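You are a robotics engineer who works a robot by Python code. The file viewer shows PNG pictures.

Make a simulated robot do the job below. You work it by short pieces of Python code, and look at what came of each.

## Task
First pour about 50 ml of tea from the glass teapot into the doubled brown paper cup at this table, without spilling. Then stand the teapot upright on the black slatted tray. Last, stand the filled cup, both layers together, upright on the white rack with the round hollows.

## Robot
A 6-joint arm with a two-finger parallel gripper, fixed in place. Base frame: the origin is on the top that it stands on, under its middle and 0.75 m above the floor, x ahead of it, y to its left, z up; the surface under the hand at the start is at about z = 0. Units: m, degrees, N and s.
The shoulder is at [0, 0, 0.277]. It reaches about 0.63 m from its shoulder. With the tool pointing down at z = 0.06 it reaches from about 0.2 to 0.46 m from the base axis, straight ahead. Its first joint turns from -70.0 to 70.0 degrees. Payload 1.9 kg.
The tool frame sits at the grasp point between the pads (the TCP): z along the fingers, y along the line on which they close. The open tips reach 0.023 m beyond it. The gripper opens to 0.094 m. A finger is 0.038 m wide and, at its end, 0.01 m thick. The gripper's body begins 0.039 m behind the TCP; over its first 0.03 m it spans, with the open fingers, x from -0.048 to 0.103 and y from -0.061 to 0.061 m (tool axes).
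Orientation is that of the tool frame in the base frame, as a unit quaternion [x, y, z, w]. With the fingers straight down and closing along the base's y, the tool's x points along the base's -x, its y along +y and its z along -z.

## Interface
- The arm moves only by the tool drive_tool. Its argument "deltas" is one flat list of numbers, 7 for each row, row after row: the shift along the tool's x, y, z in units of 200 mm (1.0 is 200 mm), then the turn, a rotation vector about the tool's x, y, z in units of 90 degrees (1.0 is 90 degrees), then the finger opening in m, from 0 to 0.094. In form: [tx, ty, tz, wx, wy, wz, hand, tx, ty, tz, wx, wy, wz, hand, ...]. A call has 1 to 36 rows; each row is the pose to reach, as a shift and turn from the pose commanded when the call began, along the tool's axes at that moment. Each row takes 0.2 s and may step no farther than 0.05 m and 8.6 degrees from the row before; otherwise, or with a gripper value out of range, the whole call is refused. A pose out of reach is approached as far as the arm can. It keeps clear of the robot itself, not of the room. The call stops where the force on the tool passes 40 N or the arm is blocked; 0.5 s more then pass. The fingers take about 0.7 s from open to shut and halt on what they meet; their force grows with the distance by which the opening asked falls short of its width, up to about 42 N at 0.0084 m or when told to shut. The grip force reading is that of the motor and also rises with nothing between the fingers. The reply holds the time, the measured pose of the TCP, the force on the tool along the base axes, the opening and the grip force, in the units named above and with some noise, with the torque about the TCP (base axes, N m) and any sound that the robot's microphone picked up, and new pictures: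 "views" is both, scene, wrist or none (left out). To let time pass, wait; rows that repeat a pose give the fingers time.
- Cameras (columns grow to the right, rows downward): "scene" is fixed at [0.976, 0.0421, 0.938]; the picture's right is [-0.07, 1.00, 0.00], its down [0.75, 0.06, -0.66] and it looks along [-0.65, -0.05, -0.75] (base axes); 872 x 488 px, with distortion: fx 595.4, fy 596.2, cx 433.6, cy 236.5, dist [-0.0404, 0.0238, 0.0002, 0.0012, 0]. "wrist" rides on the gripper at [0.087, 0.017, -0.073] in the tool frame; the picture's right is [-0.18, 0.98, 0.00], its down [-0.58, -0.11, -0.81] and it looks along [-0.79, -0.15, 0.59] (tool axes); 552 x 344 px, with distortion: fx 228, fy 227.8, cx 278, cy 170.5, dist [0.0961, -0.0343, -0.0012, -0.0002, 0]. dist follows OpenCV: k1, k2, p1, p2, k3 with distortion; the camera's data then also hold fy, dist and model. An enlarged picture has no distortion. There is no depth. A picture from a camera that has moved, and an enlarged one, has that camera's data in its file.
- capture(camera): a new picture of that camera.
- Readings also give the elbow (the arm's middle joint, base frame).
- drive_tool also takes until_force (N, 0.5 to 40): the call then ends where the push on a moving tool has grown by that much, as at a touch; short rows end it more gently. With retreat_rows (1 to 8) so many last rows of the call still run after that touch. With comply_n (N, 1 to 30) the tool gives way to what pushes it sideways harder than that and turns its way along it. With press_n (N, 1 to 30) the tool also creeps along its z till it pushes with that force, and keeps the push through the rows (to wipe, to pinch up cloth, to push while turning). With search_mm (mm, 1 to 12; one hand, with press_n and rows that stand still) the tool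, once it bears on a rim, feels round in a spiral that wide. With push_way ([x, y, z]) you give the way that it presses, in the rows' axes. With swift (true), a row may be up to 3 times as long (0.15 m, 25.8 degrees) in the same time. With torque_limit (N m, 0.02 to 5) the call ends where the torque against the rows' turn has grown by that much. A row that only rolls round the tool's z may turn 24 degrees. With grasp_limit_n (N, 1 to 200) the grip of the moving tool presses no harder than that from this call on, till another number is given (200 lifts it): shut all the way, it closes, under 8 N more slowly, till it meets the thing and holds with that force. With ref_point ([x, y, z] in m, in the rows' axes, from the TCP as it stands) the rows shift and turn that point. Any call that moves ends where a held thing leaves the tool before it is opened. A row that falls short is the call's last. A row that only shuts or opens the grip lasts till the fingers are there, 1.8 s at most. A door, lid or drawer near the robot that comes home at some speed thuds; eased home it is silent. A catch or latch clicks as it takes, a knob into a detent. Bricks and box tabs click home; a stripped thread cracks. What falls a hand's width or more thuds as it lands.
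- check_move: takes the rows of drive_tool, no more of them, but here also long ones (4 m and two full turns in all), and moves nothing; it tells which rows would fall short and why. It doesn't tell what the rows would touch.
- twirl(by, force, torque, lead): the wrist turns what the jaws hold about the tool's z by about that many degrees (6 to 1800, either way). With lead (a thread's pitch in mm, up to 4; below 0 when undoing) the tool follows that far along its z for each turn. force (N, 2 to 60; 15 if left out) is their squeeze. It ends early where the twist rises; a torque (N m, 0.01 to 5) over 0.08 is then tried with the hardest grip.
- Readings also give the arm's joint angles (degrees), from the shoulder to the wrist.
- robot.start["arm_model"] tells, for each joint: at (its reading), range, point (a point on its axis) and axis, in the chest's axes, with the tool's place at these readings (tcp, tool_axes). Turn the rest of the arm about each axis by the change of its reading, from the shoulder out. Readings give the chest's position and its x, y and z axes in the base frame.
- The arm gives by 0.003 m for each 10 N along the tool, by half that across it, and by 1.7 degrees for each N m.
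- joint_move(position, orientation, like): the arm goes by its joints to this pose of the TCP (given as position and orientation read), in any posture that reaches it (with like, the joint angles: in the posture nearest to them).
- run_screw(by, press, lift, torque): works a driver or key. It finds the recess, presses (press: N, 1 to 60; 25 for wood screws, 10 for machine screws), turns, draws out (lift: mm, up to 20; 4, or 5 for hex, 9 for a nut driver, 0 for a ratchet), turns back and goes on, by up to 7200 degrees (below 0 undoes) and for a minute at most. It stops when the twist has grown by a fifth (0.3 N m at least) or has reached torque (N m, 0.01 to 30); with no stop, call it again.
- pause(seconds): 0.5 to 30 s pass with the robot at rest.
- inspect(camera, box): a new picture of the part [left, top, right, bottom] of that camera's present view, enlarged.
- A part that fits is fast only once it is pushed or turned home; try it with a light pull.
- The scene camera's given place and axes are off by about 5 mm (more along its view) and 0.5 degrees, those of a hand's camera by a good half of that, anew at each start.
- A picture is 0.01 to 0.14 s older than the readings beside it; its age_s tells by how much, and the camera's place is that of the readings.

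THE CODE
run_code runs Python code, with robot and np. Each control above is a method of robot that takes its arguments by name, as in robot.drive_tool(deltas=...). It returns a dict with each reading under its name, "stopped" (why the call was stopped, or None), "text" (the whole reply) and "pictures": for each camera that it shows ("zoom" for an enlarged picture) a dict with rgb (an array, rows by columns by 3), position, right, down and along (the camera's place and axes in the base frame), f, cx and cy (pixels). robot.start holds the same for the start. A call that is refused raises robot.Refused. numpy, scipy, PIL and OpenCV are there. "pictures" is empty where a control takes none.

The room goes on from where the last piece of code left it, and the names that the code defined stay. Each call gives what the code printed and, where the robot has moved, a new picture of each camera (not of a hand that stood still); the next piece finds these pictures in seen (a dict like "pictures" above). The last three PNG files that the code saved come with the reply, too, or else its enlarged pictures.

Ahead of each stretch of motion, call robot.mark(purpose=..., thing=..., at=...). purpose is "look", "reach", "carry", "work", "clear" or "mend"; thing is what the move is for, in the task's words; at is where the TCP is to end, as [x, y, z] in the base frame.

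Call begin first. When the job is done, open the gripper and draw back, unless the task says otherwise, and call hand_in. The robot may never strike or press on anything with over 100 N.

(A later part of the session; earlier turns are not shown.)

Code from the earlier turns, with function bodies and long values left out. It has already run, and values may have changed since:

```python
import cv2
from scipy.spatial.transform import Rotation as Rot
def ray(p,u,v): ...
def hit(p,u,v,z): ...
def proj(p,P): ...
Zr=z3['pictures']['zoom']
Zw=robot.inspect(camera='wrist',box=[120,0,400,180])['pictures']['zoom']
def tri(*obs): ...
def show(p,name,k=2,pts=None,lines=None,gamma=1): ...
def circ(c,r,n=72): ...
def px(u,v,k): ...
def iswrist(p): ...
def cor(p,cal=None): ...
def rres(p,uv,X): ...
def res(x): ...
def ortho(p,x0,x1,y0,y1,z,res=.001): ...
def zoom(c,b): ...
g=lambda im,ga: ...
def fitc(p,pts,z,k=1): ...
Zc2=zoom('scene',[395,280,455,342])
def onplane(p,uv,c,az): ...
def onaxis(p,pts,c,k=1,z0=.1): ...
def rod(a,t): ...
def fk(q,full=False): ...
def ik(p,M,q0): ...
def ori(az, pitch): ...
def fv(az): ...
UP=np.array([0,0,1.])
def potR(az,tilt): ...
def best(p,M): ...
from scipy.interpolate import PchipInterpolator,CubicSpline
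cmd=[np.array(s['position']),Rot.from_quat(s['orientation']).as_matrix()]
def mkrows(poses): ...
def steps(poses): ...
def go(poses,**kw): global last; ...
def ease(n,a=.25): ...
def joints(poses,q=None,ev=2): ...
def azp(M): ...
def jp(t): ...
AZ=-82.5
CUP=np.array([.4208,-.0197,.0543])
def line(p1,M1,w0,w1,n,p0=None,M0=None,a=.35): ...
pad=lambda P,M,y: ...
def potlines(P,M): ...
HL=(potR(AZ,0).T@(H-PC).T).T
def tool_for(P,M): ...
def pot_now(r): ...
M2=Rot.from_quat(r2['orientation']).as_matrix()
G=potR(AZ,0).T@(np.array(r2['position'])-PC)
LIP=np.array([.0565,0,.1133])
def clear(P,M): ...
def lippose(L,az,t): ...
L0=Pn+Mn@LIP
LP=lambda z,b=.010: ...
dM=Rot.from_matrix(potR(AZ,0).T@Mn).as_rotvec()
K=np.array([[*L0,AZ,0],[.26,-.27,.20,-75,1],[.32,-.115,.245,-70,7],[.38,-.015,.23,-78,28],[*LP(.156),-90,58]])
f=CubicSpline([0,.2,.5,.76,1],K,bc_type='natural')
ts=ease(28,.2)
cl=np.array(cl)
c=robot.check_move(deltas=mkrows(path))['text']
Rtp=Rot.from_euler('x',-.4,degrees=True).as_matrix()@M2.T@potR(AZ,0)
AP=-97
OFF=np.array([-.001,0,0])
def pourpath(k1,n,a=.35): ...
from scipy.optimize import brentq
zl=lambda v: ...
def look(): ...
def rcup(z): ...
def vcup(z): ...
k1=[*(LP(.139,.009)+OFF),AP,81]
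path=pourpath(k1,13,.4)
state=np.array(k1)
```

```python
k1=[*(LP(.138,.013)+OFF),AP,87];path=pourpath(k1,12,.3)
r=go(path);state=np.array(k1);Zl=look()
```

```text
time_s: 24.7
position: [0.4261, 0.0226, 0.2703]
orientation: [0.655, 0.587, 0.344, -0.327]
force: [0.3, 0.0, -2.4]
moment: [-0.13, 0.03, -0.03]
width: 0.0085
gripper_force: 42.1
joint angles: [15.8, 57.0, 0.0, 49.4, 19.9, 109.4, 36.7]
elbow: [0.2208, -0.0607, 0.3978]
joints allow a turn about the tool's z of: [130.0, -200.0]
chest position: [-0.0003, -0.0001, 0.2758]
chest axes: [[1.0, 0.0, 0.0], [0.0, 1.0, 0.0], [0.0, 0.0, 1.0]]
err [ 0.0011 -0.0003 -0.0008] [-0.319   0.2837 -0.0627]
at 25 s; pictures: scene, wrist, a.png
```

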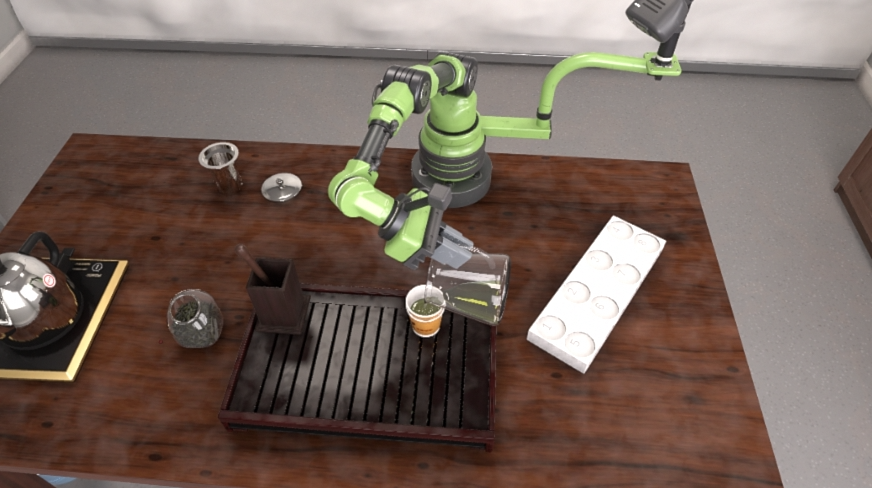

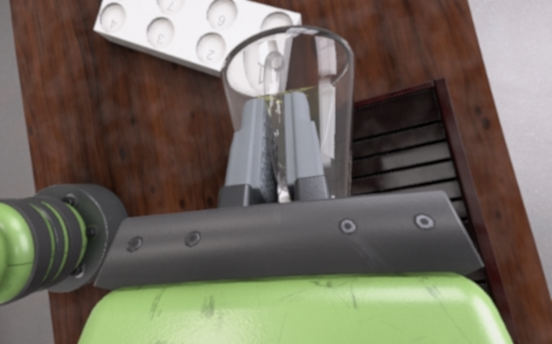

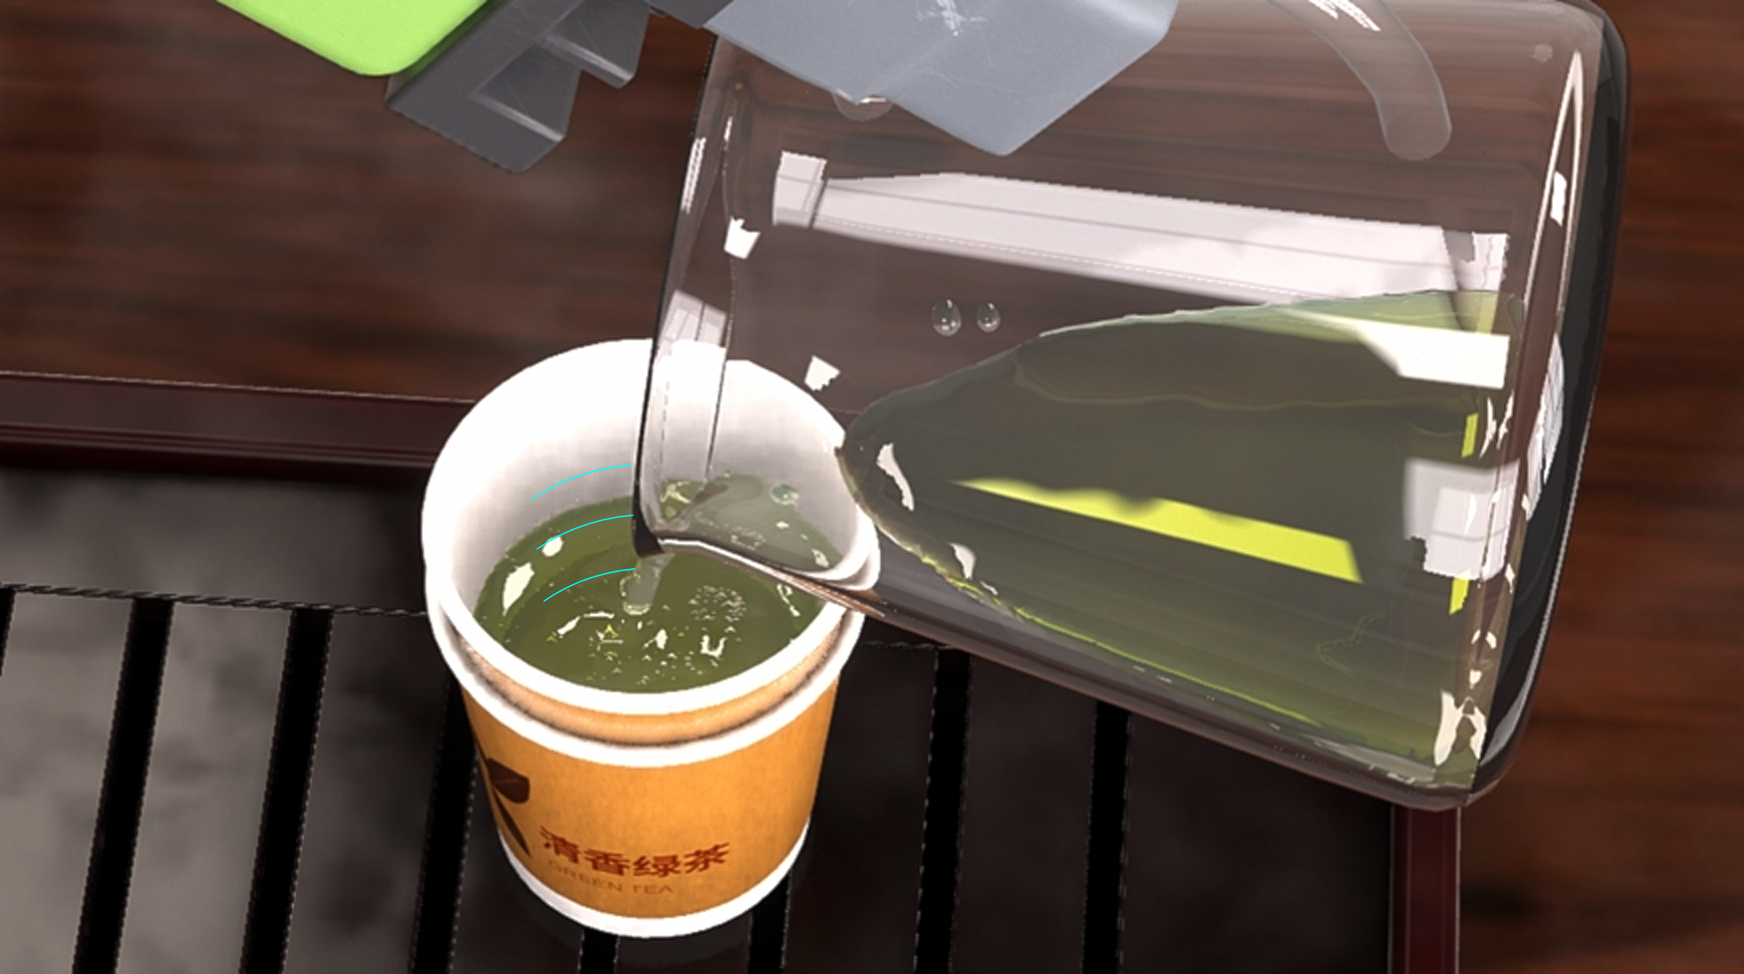

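```python
from scipy.ndimage import map_coordinates
def level(z,angs=range(195,236,5)):
    p=cor(z);im=z['rgb'].astype(float);gr=(im[...,1]-im[...,2])/(im.sum(2)+1);out=[]
    zs=np.arange(.122,.081,-.0001)
    for a in angs:
        X=np.stack([CUP[0]+rcup(zs)*np.cos(np.radians(a)),CUP[1]+rcup(zs)*np.sin(np.radians(a)),zs],1);q=proj(p,X)
        v=map_coordinates(gr,[q[:,1],q[:,0]],order=1);out.append(vcup(zs[np.argmax(v>.06)]))
    return np.round(out,1)
print(level(Zl));Zl=look();print(level(Zl))
```

```text
[33.  33.2 33.7 34.1 34.3 34.5 34.7 34.7 34.9]
[18.3 15.2 18.9 18.5 17.7 19.3 17.3 18.5 20.5]
at 26 s; pictures: a.png
```

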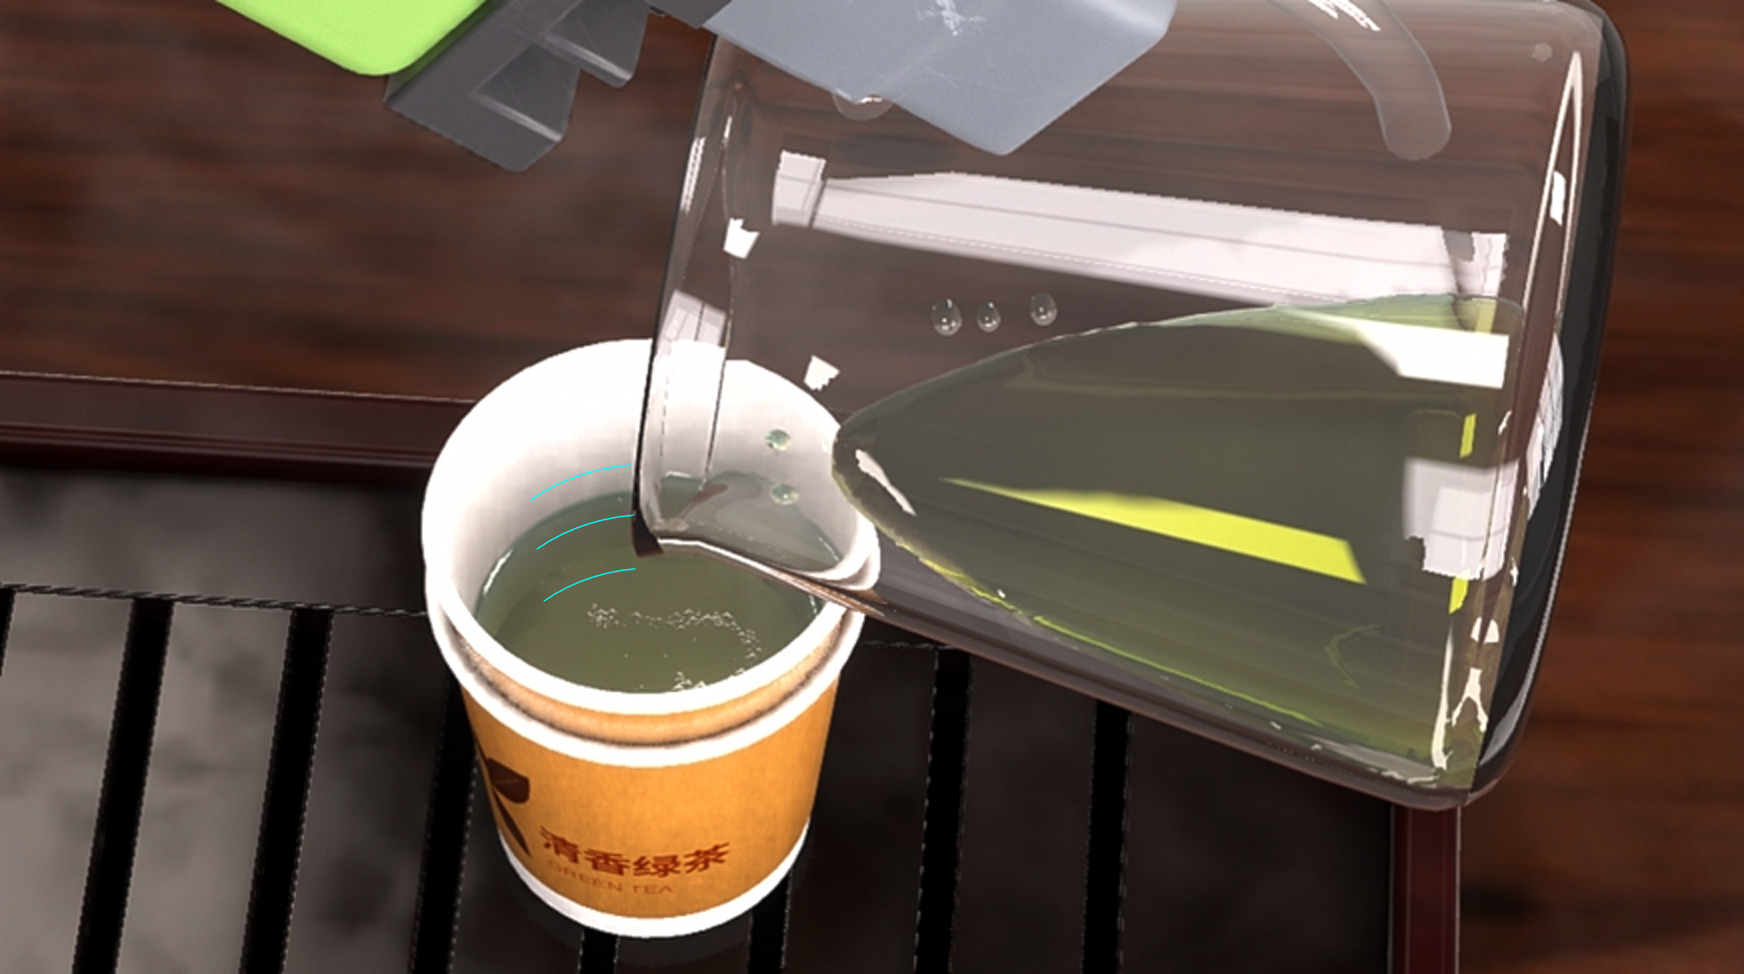

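```python
def level(z,angs=range(195,236,5),C=None):
    C=CUP if C is None else C
    p=cor(z);gr=cv2.GaussianBlur(z['rgb'][...,0].astype(float),(0,0),.8);out=[]
    zs=np.arange(.122,.081,-.0001)
    for a in angs:
        X=np.stack([C[0]+rcup(zs)*np.cos(np.radians(a)),C[1]+rcup(zs)*np.sin(np.radians(a)),zs+C[2]-CUP[2]],1);q=proj(p,X)
        v=map_coordinates(gr,[q[:,1],q[:,0]],order=3);out.append(vcup(zs[np.argmin(np.gradient(v))]))
    return np.round(out,1)
print(level(Zl))
k1=[*(LP(.138,.013)+OFF),AP,89.4];path=pourpath(k1,7,.3)
r=go(path);state=np.array(k1)
import time;time.sleep(1.5)
Zl=look();print(level(Zl))
```

```text
[36.9 36.9 36.9 37.1 36.9 36.9 36.9 37.1 37.1]
time_s: 27.8
position: [0.4241, 0.0169, 0.2713]
orientation: [0.646, 0.581, 0.361, -0.339]
force: [0.2, -0.2, -3.5]
moment: [-0.14, 0.03, 0.0]
width: 0.0085
gripper_force: 42.4
joint angles: [16.9, 57.6, 0.0, 50.0, 21.2, 110.9, 34.2]
elbow: [0.2194, -0.0684, 0.3939]
joints allow a turn about the tool's z of: [130.0, -200.0]
chest position: [-0.0003, -0.0001, 0.2758]
chest axes: [[1.0, 0.0, 0.0], [0.0, 1.0, 0.0], [0.0, 0.0, 1.0]]
err [-0.0002 -0.0004 -0.001 ] [-0.081  -0.0201 -0.0674]
[52.5 52.3 52.3 52.3 52.1 51.9 52.1 51.9 52.1]
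at 29 s; pictures: scene, wrist, a.png
```

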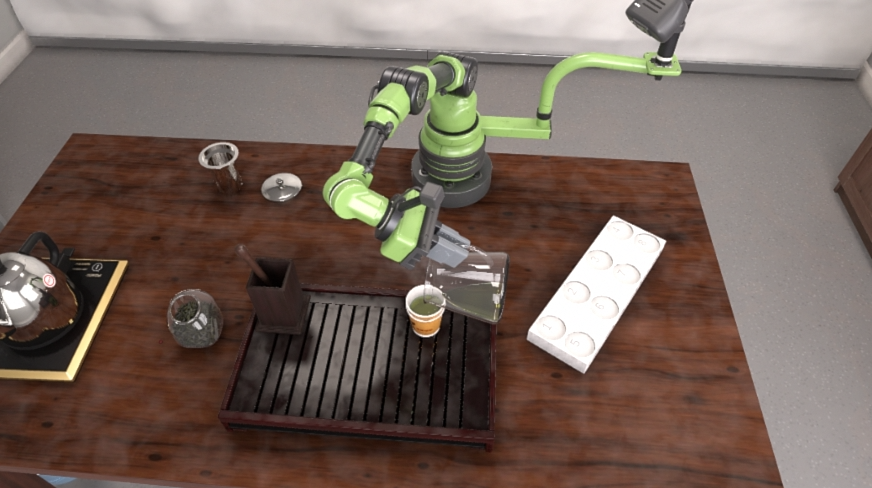

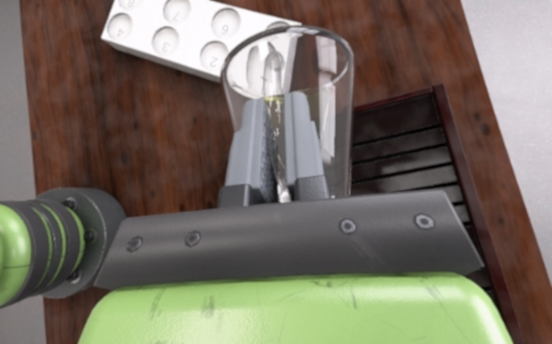

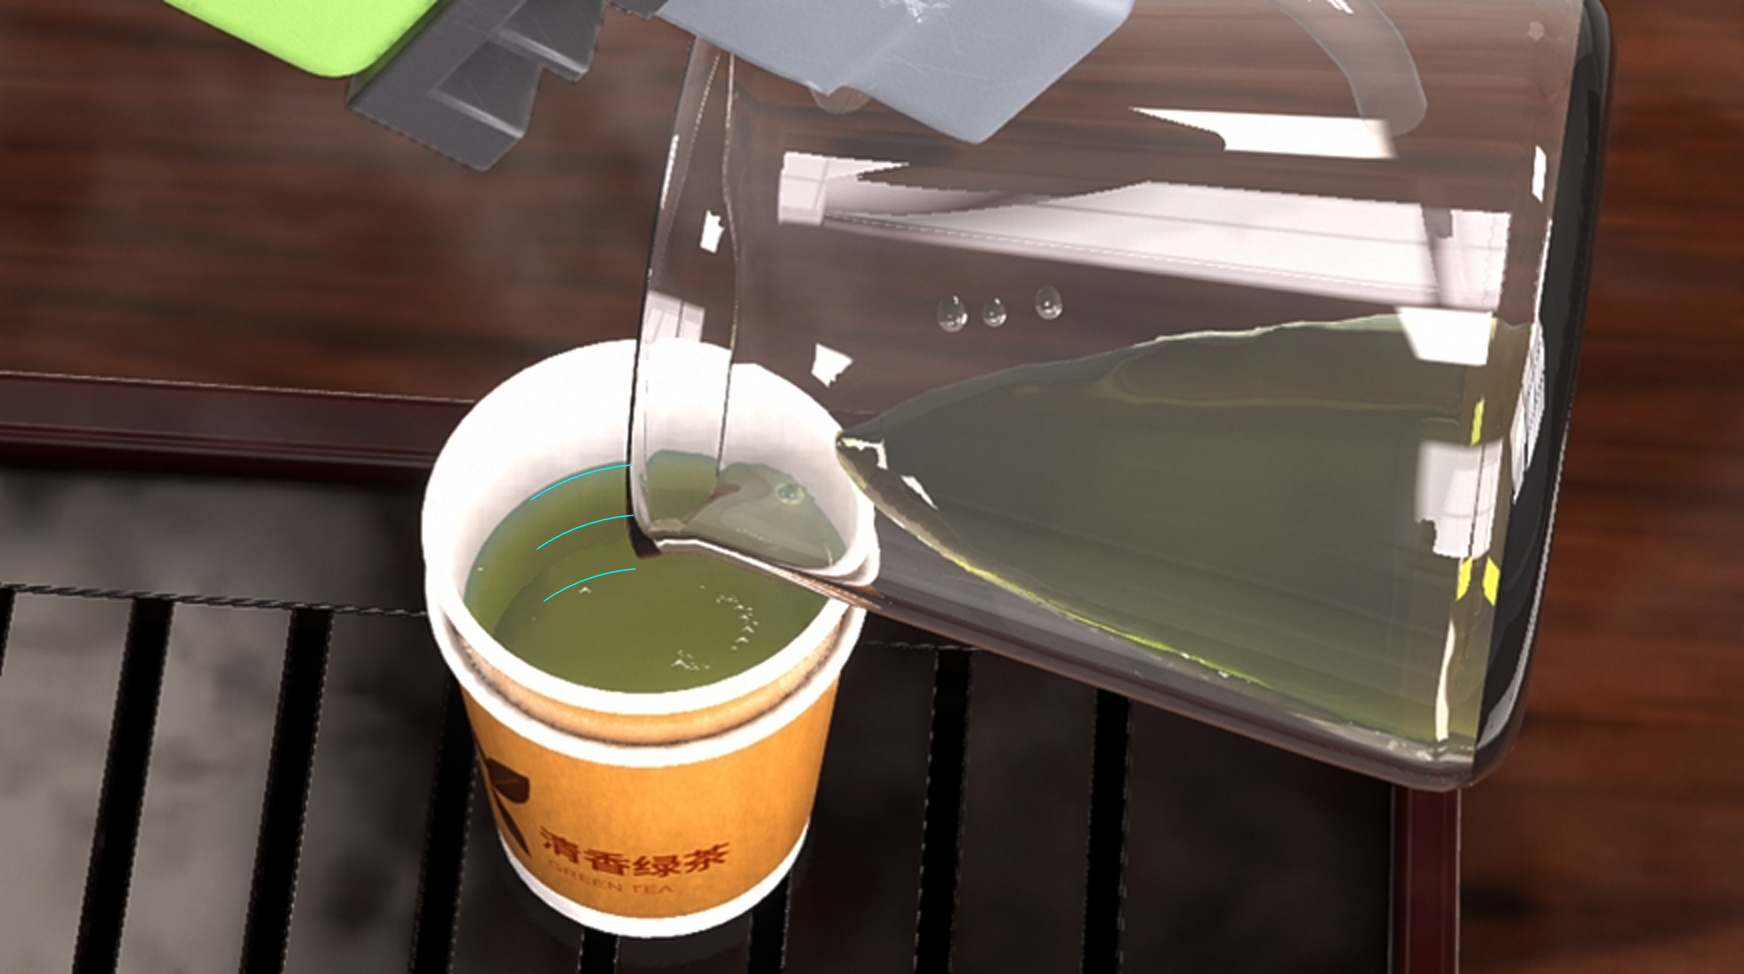

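```python
Zl=look();print(level(Zl))
PL=np.array([.49,-.15,.0543]);AL=-33
Lp=lambda dz:PL+potR(AL,0)@LIP+UP*dz
K=np.array([state,[*(LP(.146,.011)+OFF),-95,68],[.418,-.014,.2,-81,43],[.435,-.045,.263,-61,17],[.492,-.128,.273,-42,2],[*(Lp(.066)+[-.004,.005,0]),AL-1,0],[*Lp(.008),AL,0]])
f=PchipInterpolator([0,.18,.36,.55,.73,.87,1],K)
path=[];cl=[]
for k in f(ease(36,.15)):
    P,M=lippose(k[:3],k[3],k[4]);path.append((*tool_for(P,M),0))
    Hh=P+HL@M.T;dh=np.hypot(np.maximum(np.hypot(*(Hh[:,:2]-CUP[:2]).T)-.0325,0),np.maximum(Hh[:,2]-.1295,0)).min()-.005
    cl.append([*clear(P,M),round(dh,3)])
cl=np.array(cl);print(cl.T);print(steps(path));joints(path,ev=3)
c=robot.check_move(deltas=mkrows(path))['text'];print(c)
if 'every row' in c and cl[10:,[0,2,3]].min()>=.016:
    robot.mark(purpose='carry',thing='glass teapot',at=[float(v) for v in tool_for(PL,potR(AL,0))[0]])
    r=go(path,views='both');r5=r
    Zq5=zoom('wrist',[130,0,420,215]);Zg5=zoom('scene',[280,265,460,390])
    show(cor(Zg5),'b.png',k=2,lines=potlines(*pot_now(r)));show(cor(Zq5),'c.png',k=3,lines=potlines(*pot_now(r)));print(pot_now(r))
```

```text
[52.3 52.3 52.3 52.3 52.1 52.1 52.1 51.9 52.1]
[[0.007 0.007 0.007 0.008 0.009 0.01  0.012 0.015 0.019 0.024 0.028 0.032 0.033 0.032 0.029 0.024 0.021 0.022 0.026 0.027 0.028 0.031 0.033 0.034
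  0.034 0.031 0.034 0.042 0.05  0.054 0.056 0.058 0.059 0.059 0.059 0.059]
 [0.074 0.074 0.07  0.066 0.06  0.055 0.05  0.045 0.043 0.044 0.048 0.052 0.057 0.061 0.067 0.075 0.082 0.089 0.094 0.095 0.096 0.096 0.097 0.098
  0.098 0.096 0.088 0.077 0.064 0.053 0.04  0.027 0.015 0.006 0.001 0.   ]
 [0.222 0.223 0.224 0.226 0.227 0.228 0.228 0.228 0.227 0.226 0.225 0.224 0.223 0.223 0.221 0.22  0.218 0.215 0.212 0.201 0.182 0.159 0.136 0.114
  0.095 0.079 0.063 0.051 0.043 0.041 0.039 0.038 0.037 0.037 0.037 0.037]
 [0.103 0.102 0.102 0.101 0.101 0.101 0.102 0.102 0.104 0.11  0.117 0.124 0.131 0.136 0.134 0.131 0.126 0.119 0.11  0.099 0.085 0.071 0.063 0.059
  0.057 0.055 0.053 0.053 0.053 0.051 0.049 0.046 0.046 0.045 0.045 0.045]]
(np.float64(0.02398727092087133), np.float64(5.813554254321528))
0 [0.424 0.018 0.272] [ 17.  58.  50.  21. 111.  34.] 0.0
3 [0.426 0.031 0.27 ] [ 14.  56.  50.  19. 107.  39.] 0.0
6 [0.427 0.055 0.265] [  8.  54.  48.  11. 101.  49.] 0.0
9 [0.423 0.078 0.263] [  1.  54.  44.  -2. 103.  56.] 0.0
12 [0.404 0.096 0.274] [ -7.  51.  42. -19. 108.  55.] 0.0
15 [0.385 0.099 0.281] [-14.  45.  50. -31. 105.  54.] 0.0
18 [0.371 0.079 0.283] [-17.  37.  66. -39.  92.  55.] 0.0
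21 [0.372 0.03  0.267] [-14.  31.  83. -43.  71.  57.] 0.0
24 [ 0.39  -0.035  0.255] [ -4.  31.  91. -45.  52.  53.] 0.0
27 [ 0.415 -0.087  0.23 ] [  5.  36.  88. -40.  39.  43.] 0.0
30 [ 0.423 -0.104  0.192] [  9.  42.  88. -41.  30.  45.] 0.0
33 [ 0.425 -0.107  0.158] [  9.  47.  89. -47.  24.  54.] 0.0
35 [ 0.425 -0.108  0.153] [  9.  48.  90. -49.  23.  56.] 0.0
every row is in reach
time_s: 36.9
position: [0.4239, -0.1081, 0.1525]
orientation: [0.281, 0.924, -0.089, 0.242]
force: [-0.4, 0.2, -3.5]
moment: [0.14, 0.21, -0.02]
width: 0.0085
gripper_force: 42.2
joint angles: [9.1, 48.0, 0.0, 89.9, -48.6, 23.5, 56.3]
elbow: [0.2055, -0.0328, 0.4305]
joints allow a turn about the tool's z of: [110.0, -230.0]
chest position: [-0.0003, -0.0001, 0.2758]
chest axes: [[1.0, 0.0, 0.0], [0.0, 1.0, 0.0], [0.0, 0.0, 1.0]]
err [-0.0007 -0.0006 -0.0002] [ 0.0659  0.1206 -0.198 ]
(array([ 0.489 , -0.1507,  0.0619]), array([[ 0.8368,  0.5475,  0.0021],
       [-0.5475,  0.8368, -0.0012],
       [-0.0024, -0.0002,  1.    ]]))
at 37 s; pictures: scene, wrist, a.png, b.png, c.png
```

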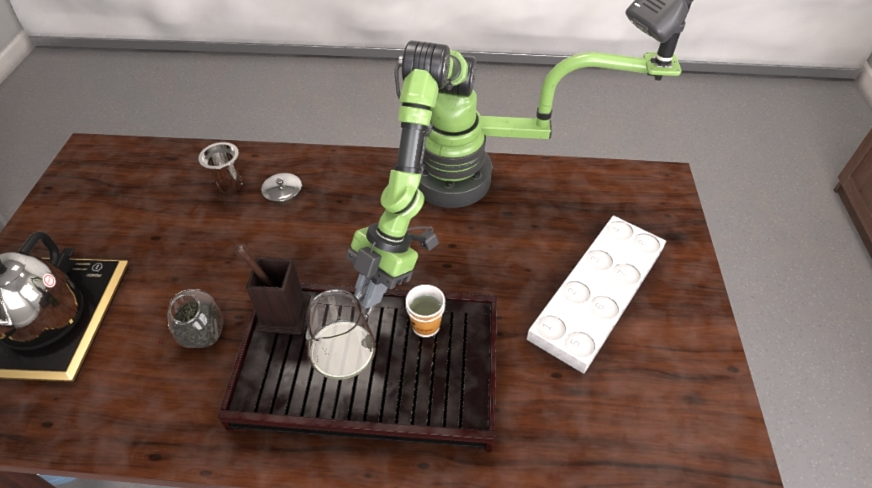

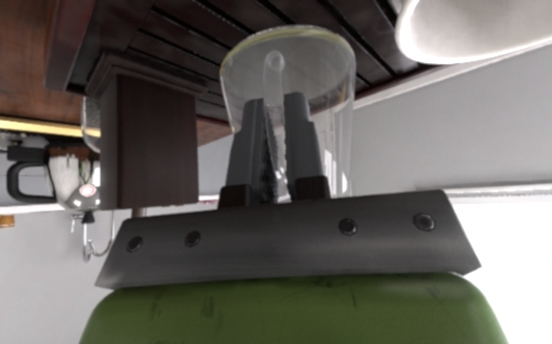

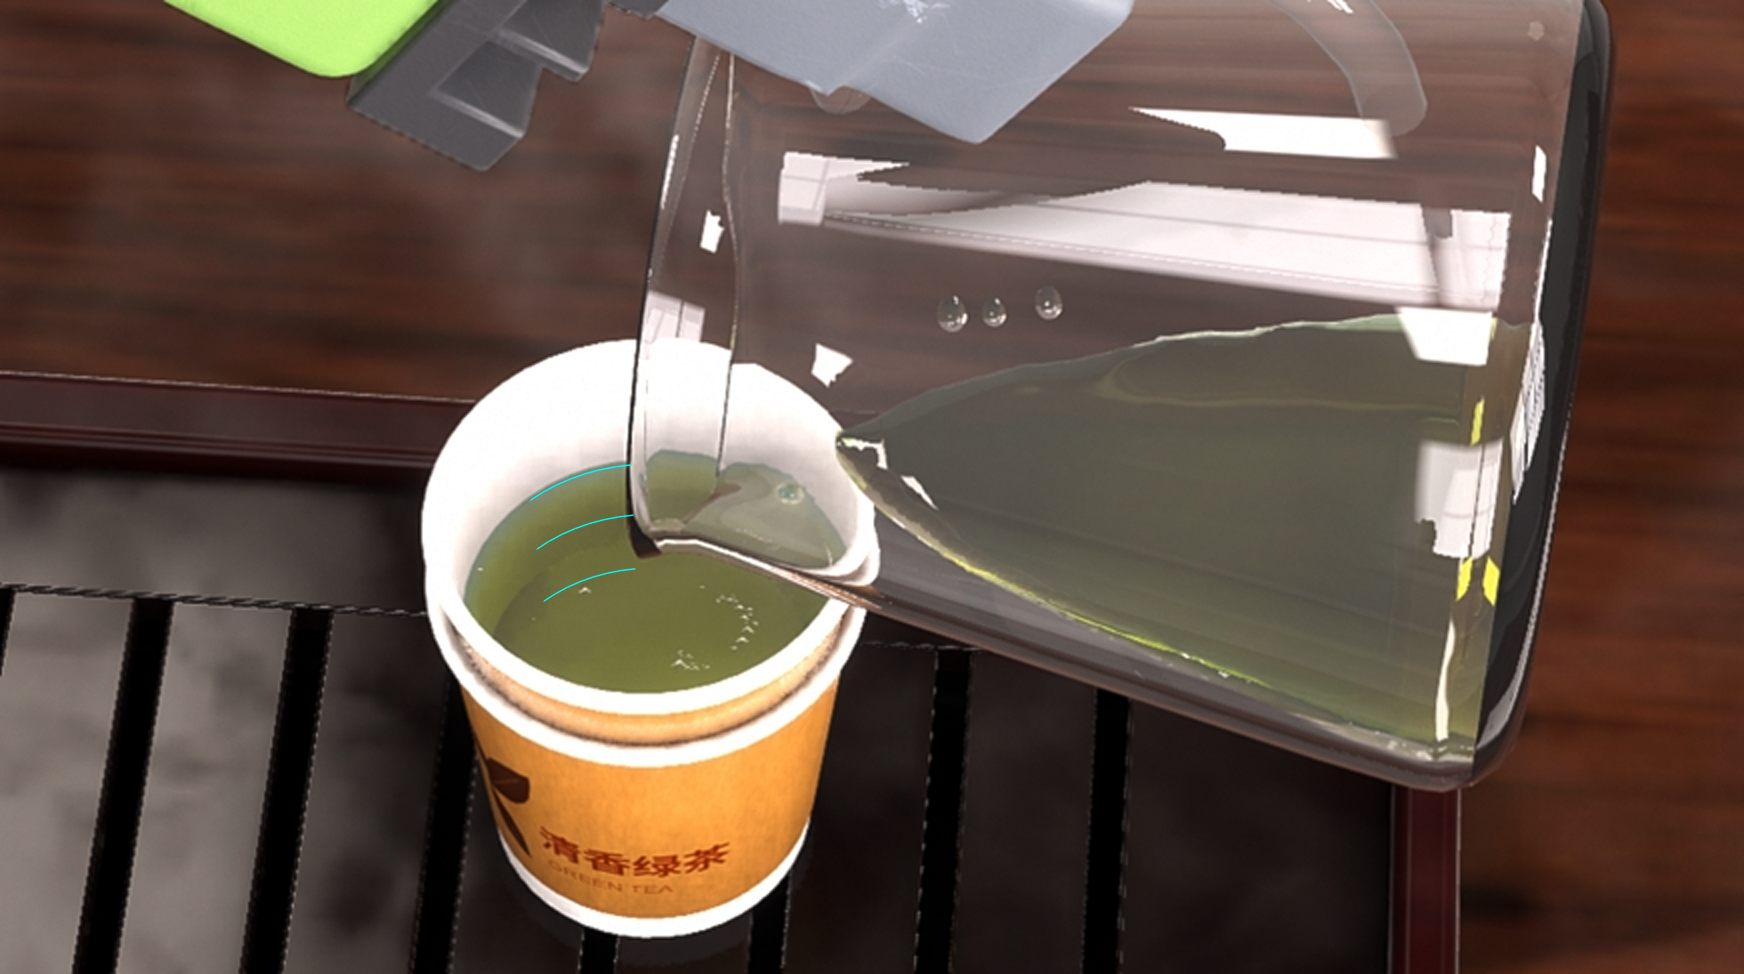

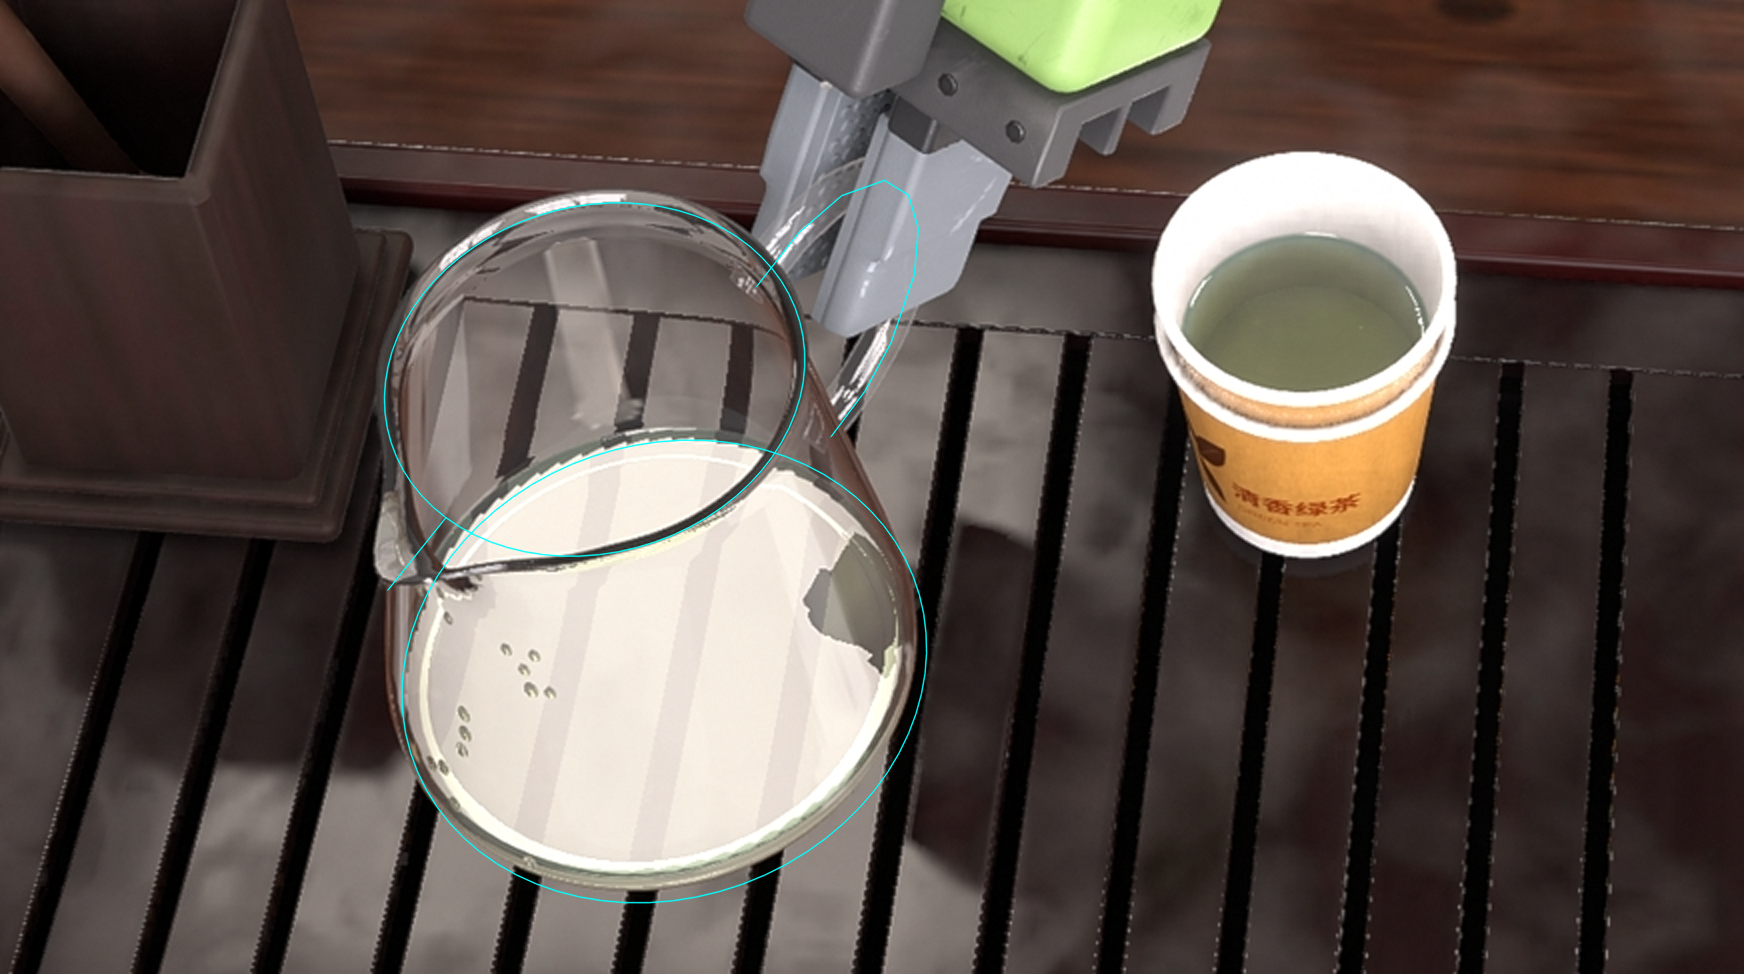

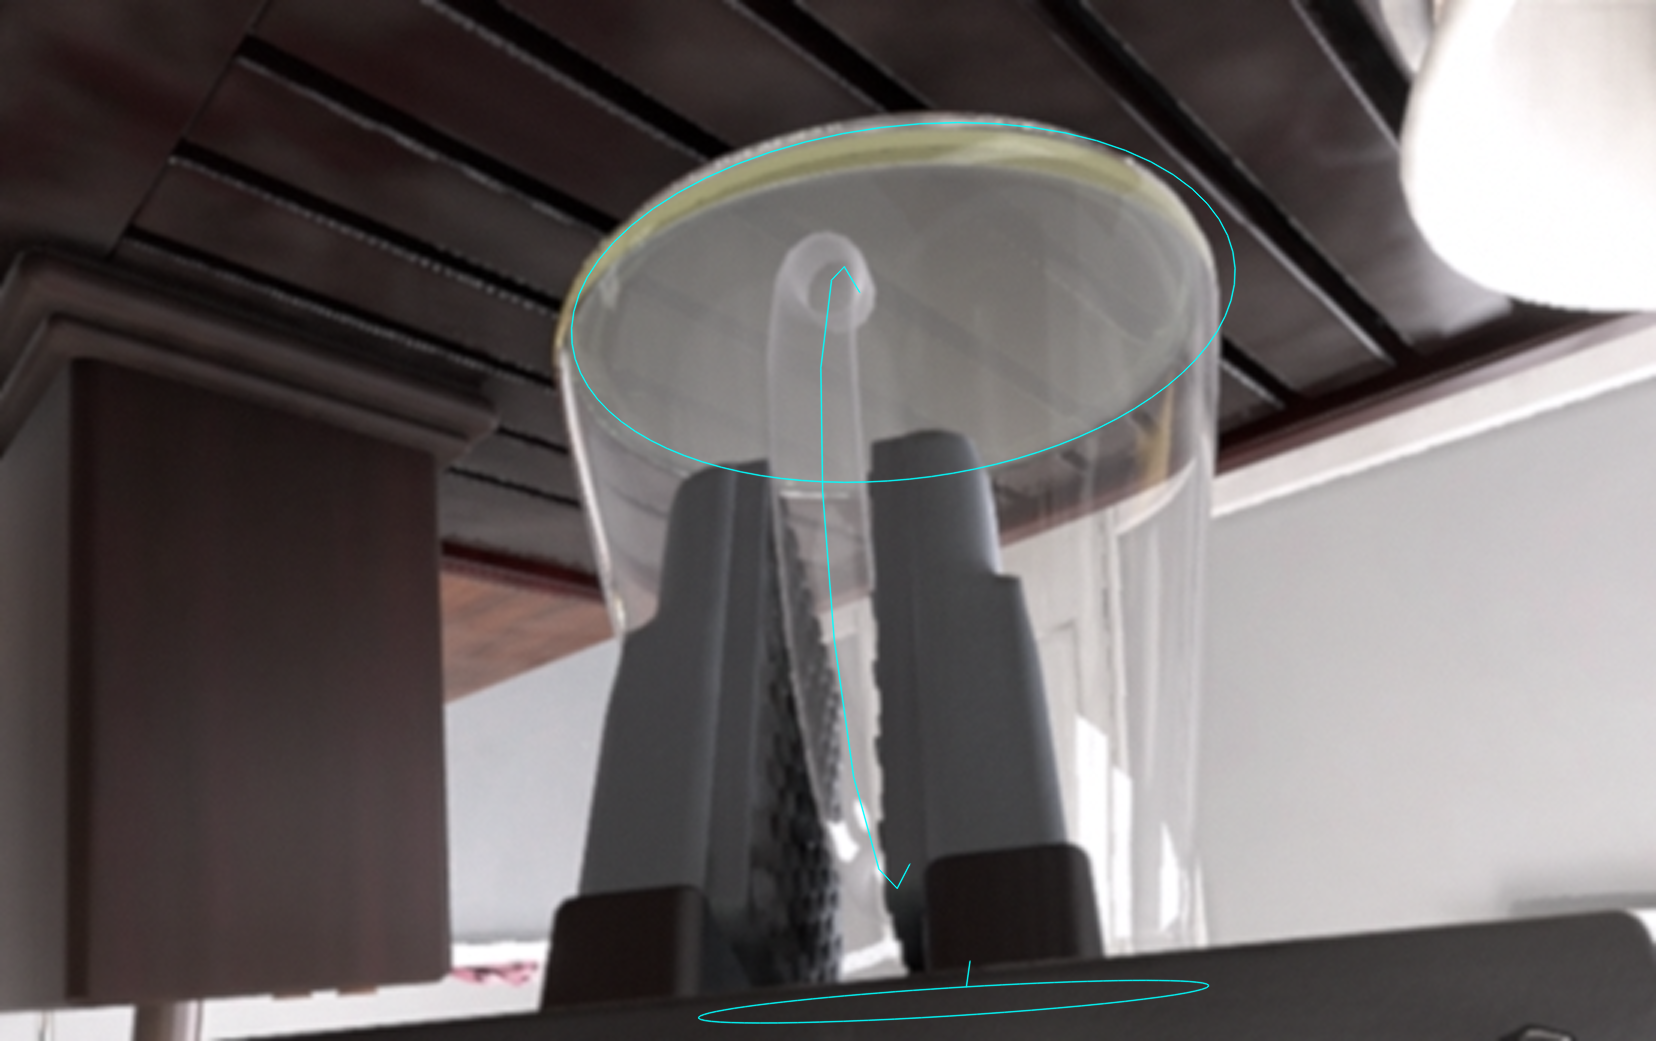

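```python
path=[(cmd[0]-UP*d,cmd[1],0) for d in(.002,.004,.0055,.0067,.0077,.0085,.0093,.010)]
r=go(path,until_force=3);print(pot_now(r))
```

```text
time_s: 39.2
position: [0.4236, -0.1082, 0.1438]
orientation: [0.281, 0.924, -0.089, 0.245]
force: [0.5, 0.1, -2.2]
moment: [0.16, 0.09, 0.02]
width: 0.0085
gripper_force: 41.8
joint angles: [9.3, 49.2, 0.0, 90.0, -51.1, 22.0, 59.7]
elbow: [0.2076, -0.037, 0.4261]
joints allow a turn about the tool's z of: [110.0, -230.0]
chest position: [-0.0003, -0.0001, 0.2758]
chest axes: [[1.0, 0.0, 0.0], [0.0, 1.0, 0.0], [0.0, 0.0, 1.0]]
stopped in row 8: the force on the tool changed by as much as was asked; the commanded pose now lies on the row's line, as far along as the tool got
err [-0.001  -0.0007  0.0011] [-0.0302 -0.1972 -0.1673]
(array([ 0.4892, -0.1509,  0.0536]), array([[ 0.8371,  0.5471, -0.0034],
       [-0.5471,  0.8371,  0.0005],
       [ 0.0032,  0.0014,  1.    ]]))
at 39 s; pictures: scene, wrist
```

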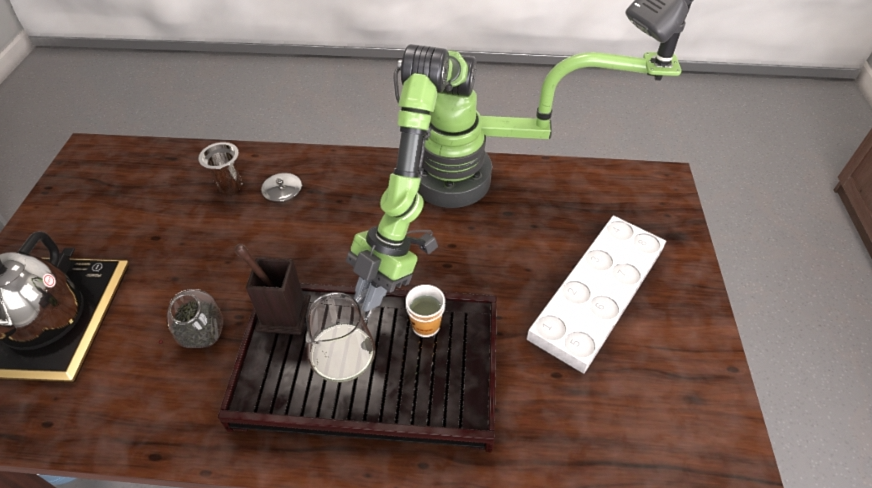

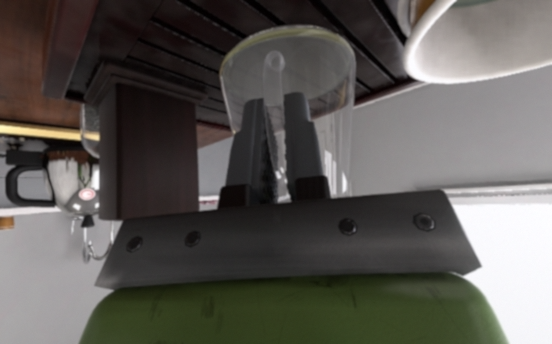

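```python
Zh=zoom('scene',[520,275,630,375]);Zh1=zoom('scene',[532,308,598,360])
show(cor(Zh1),'a.png',gamma=2.5);show(cor(Zw),'b.png',k=3,gamma=2)
RC=np.array([hit(cor(Zr),u,v,.033) for u,v in[(252,332),(401,419),(604,104),(469,40)]]);print(RC)
for n,(u,v) in {1:(309,325),2:(374,235),3:(432,153),5:(384,368)}.items(): print(n,hit(cor(Zr),u,v,.033))
for pit in(40,45,50):
  for az in(-25,-35,-45):
    q,e=ik(CUP*[1,1,0]-.012*fv(az)+UP*.105,ori(az,pit),[-10,50,100,-120,30,130]);print('cup',pit,az,np.round(q),round(e,4))
  for az in(10,0,-10):
    q,e=ik(np.array([.395,.2,.078])-.012*fv(az),ori(az,pit),[-40,50,100,-120,30,130]);print('rack',pit,az,np.round(q),round(e,4))
```

```text
[[0.4043 0.1605 0.033 ]
 [0.4637 0.2569 0.033 ]
 [0.177  0.4376 0.033 ]
 [0.1168 0.3411 0.033 ]]
1 [0.3956 0.1999 0.033 ]
2 [0.3157 0.2504 0.033 ]
3 [0.2361 0.2998 0.033 ]
5 [0.4258 0.2488 0.033 ]
cup 40 -25 [  -8.   55.  111. -151.   46.  157.] 0.0
cup 40 -35 [ -11.   57.  106. -132.   46.  148.] 0.0
cup 40 -45 [ -14.   59.   99. -114.   49.  138.] 0.0
rack 40 10 [ -34.   62.  104. -160.   44.  159.] 0.0
rack 40 0 [ -38.   63.  100. -141.   44.  151.] 0.0
rack 40 -10 [ -41.   65.   93. -121.   46.  141.] 0.0
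cup 45 -25 [  -7.   54.  109. -144.   37.  154.] 0.0
cup 45 -35 [ -10.   55.  104. -124.   38.  143.] 0.0
cup 45 -45 [ -12.   57.   98. -106.   43.  133.] 0.0
rack 45 10 [ -34.   61.  102. -154.   34.  157.] 0.0
rack 45 0 [ -37.   62.   98. -133.   36.  147.] 0.0
rack 45 -10 [ -40.   64.   92. -113.   39.  135.] 0.0
cup 50 -25 [  -6.   53.  107. -134.   28.  147.] 0.0
cup 50 -35 [  -9.   54.  102. -113.   32.  135.] 0.0
cup 50 -45 [-11.  56.  96. -96.  37. 124.] 0.0
rack 50 10 [ -33.   60.   99. -144.   25.  152.] 0.0
rack 50 0 [ -36.   61.   95. -121.   28.  138.] 0.0
rack 50 -10 [ -39.   63.   90. -102.   33.  126.] 0.0
at 39 s; pictures: a.png, b.png
```

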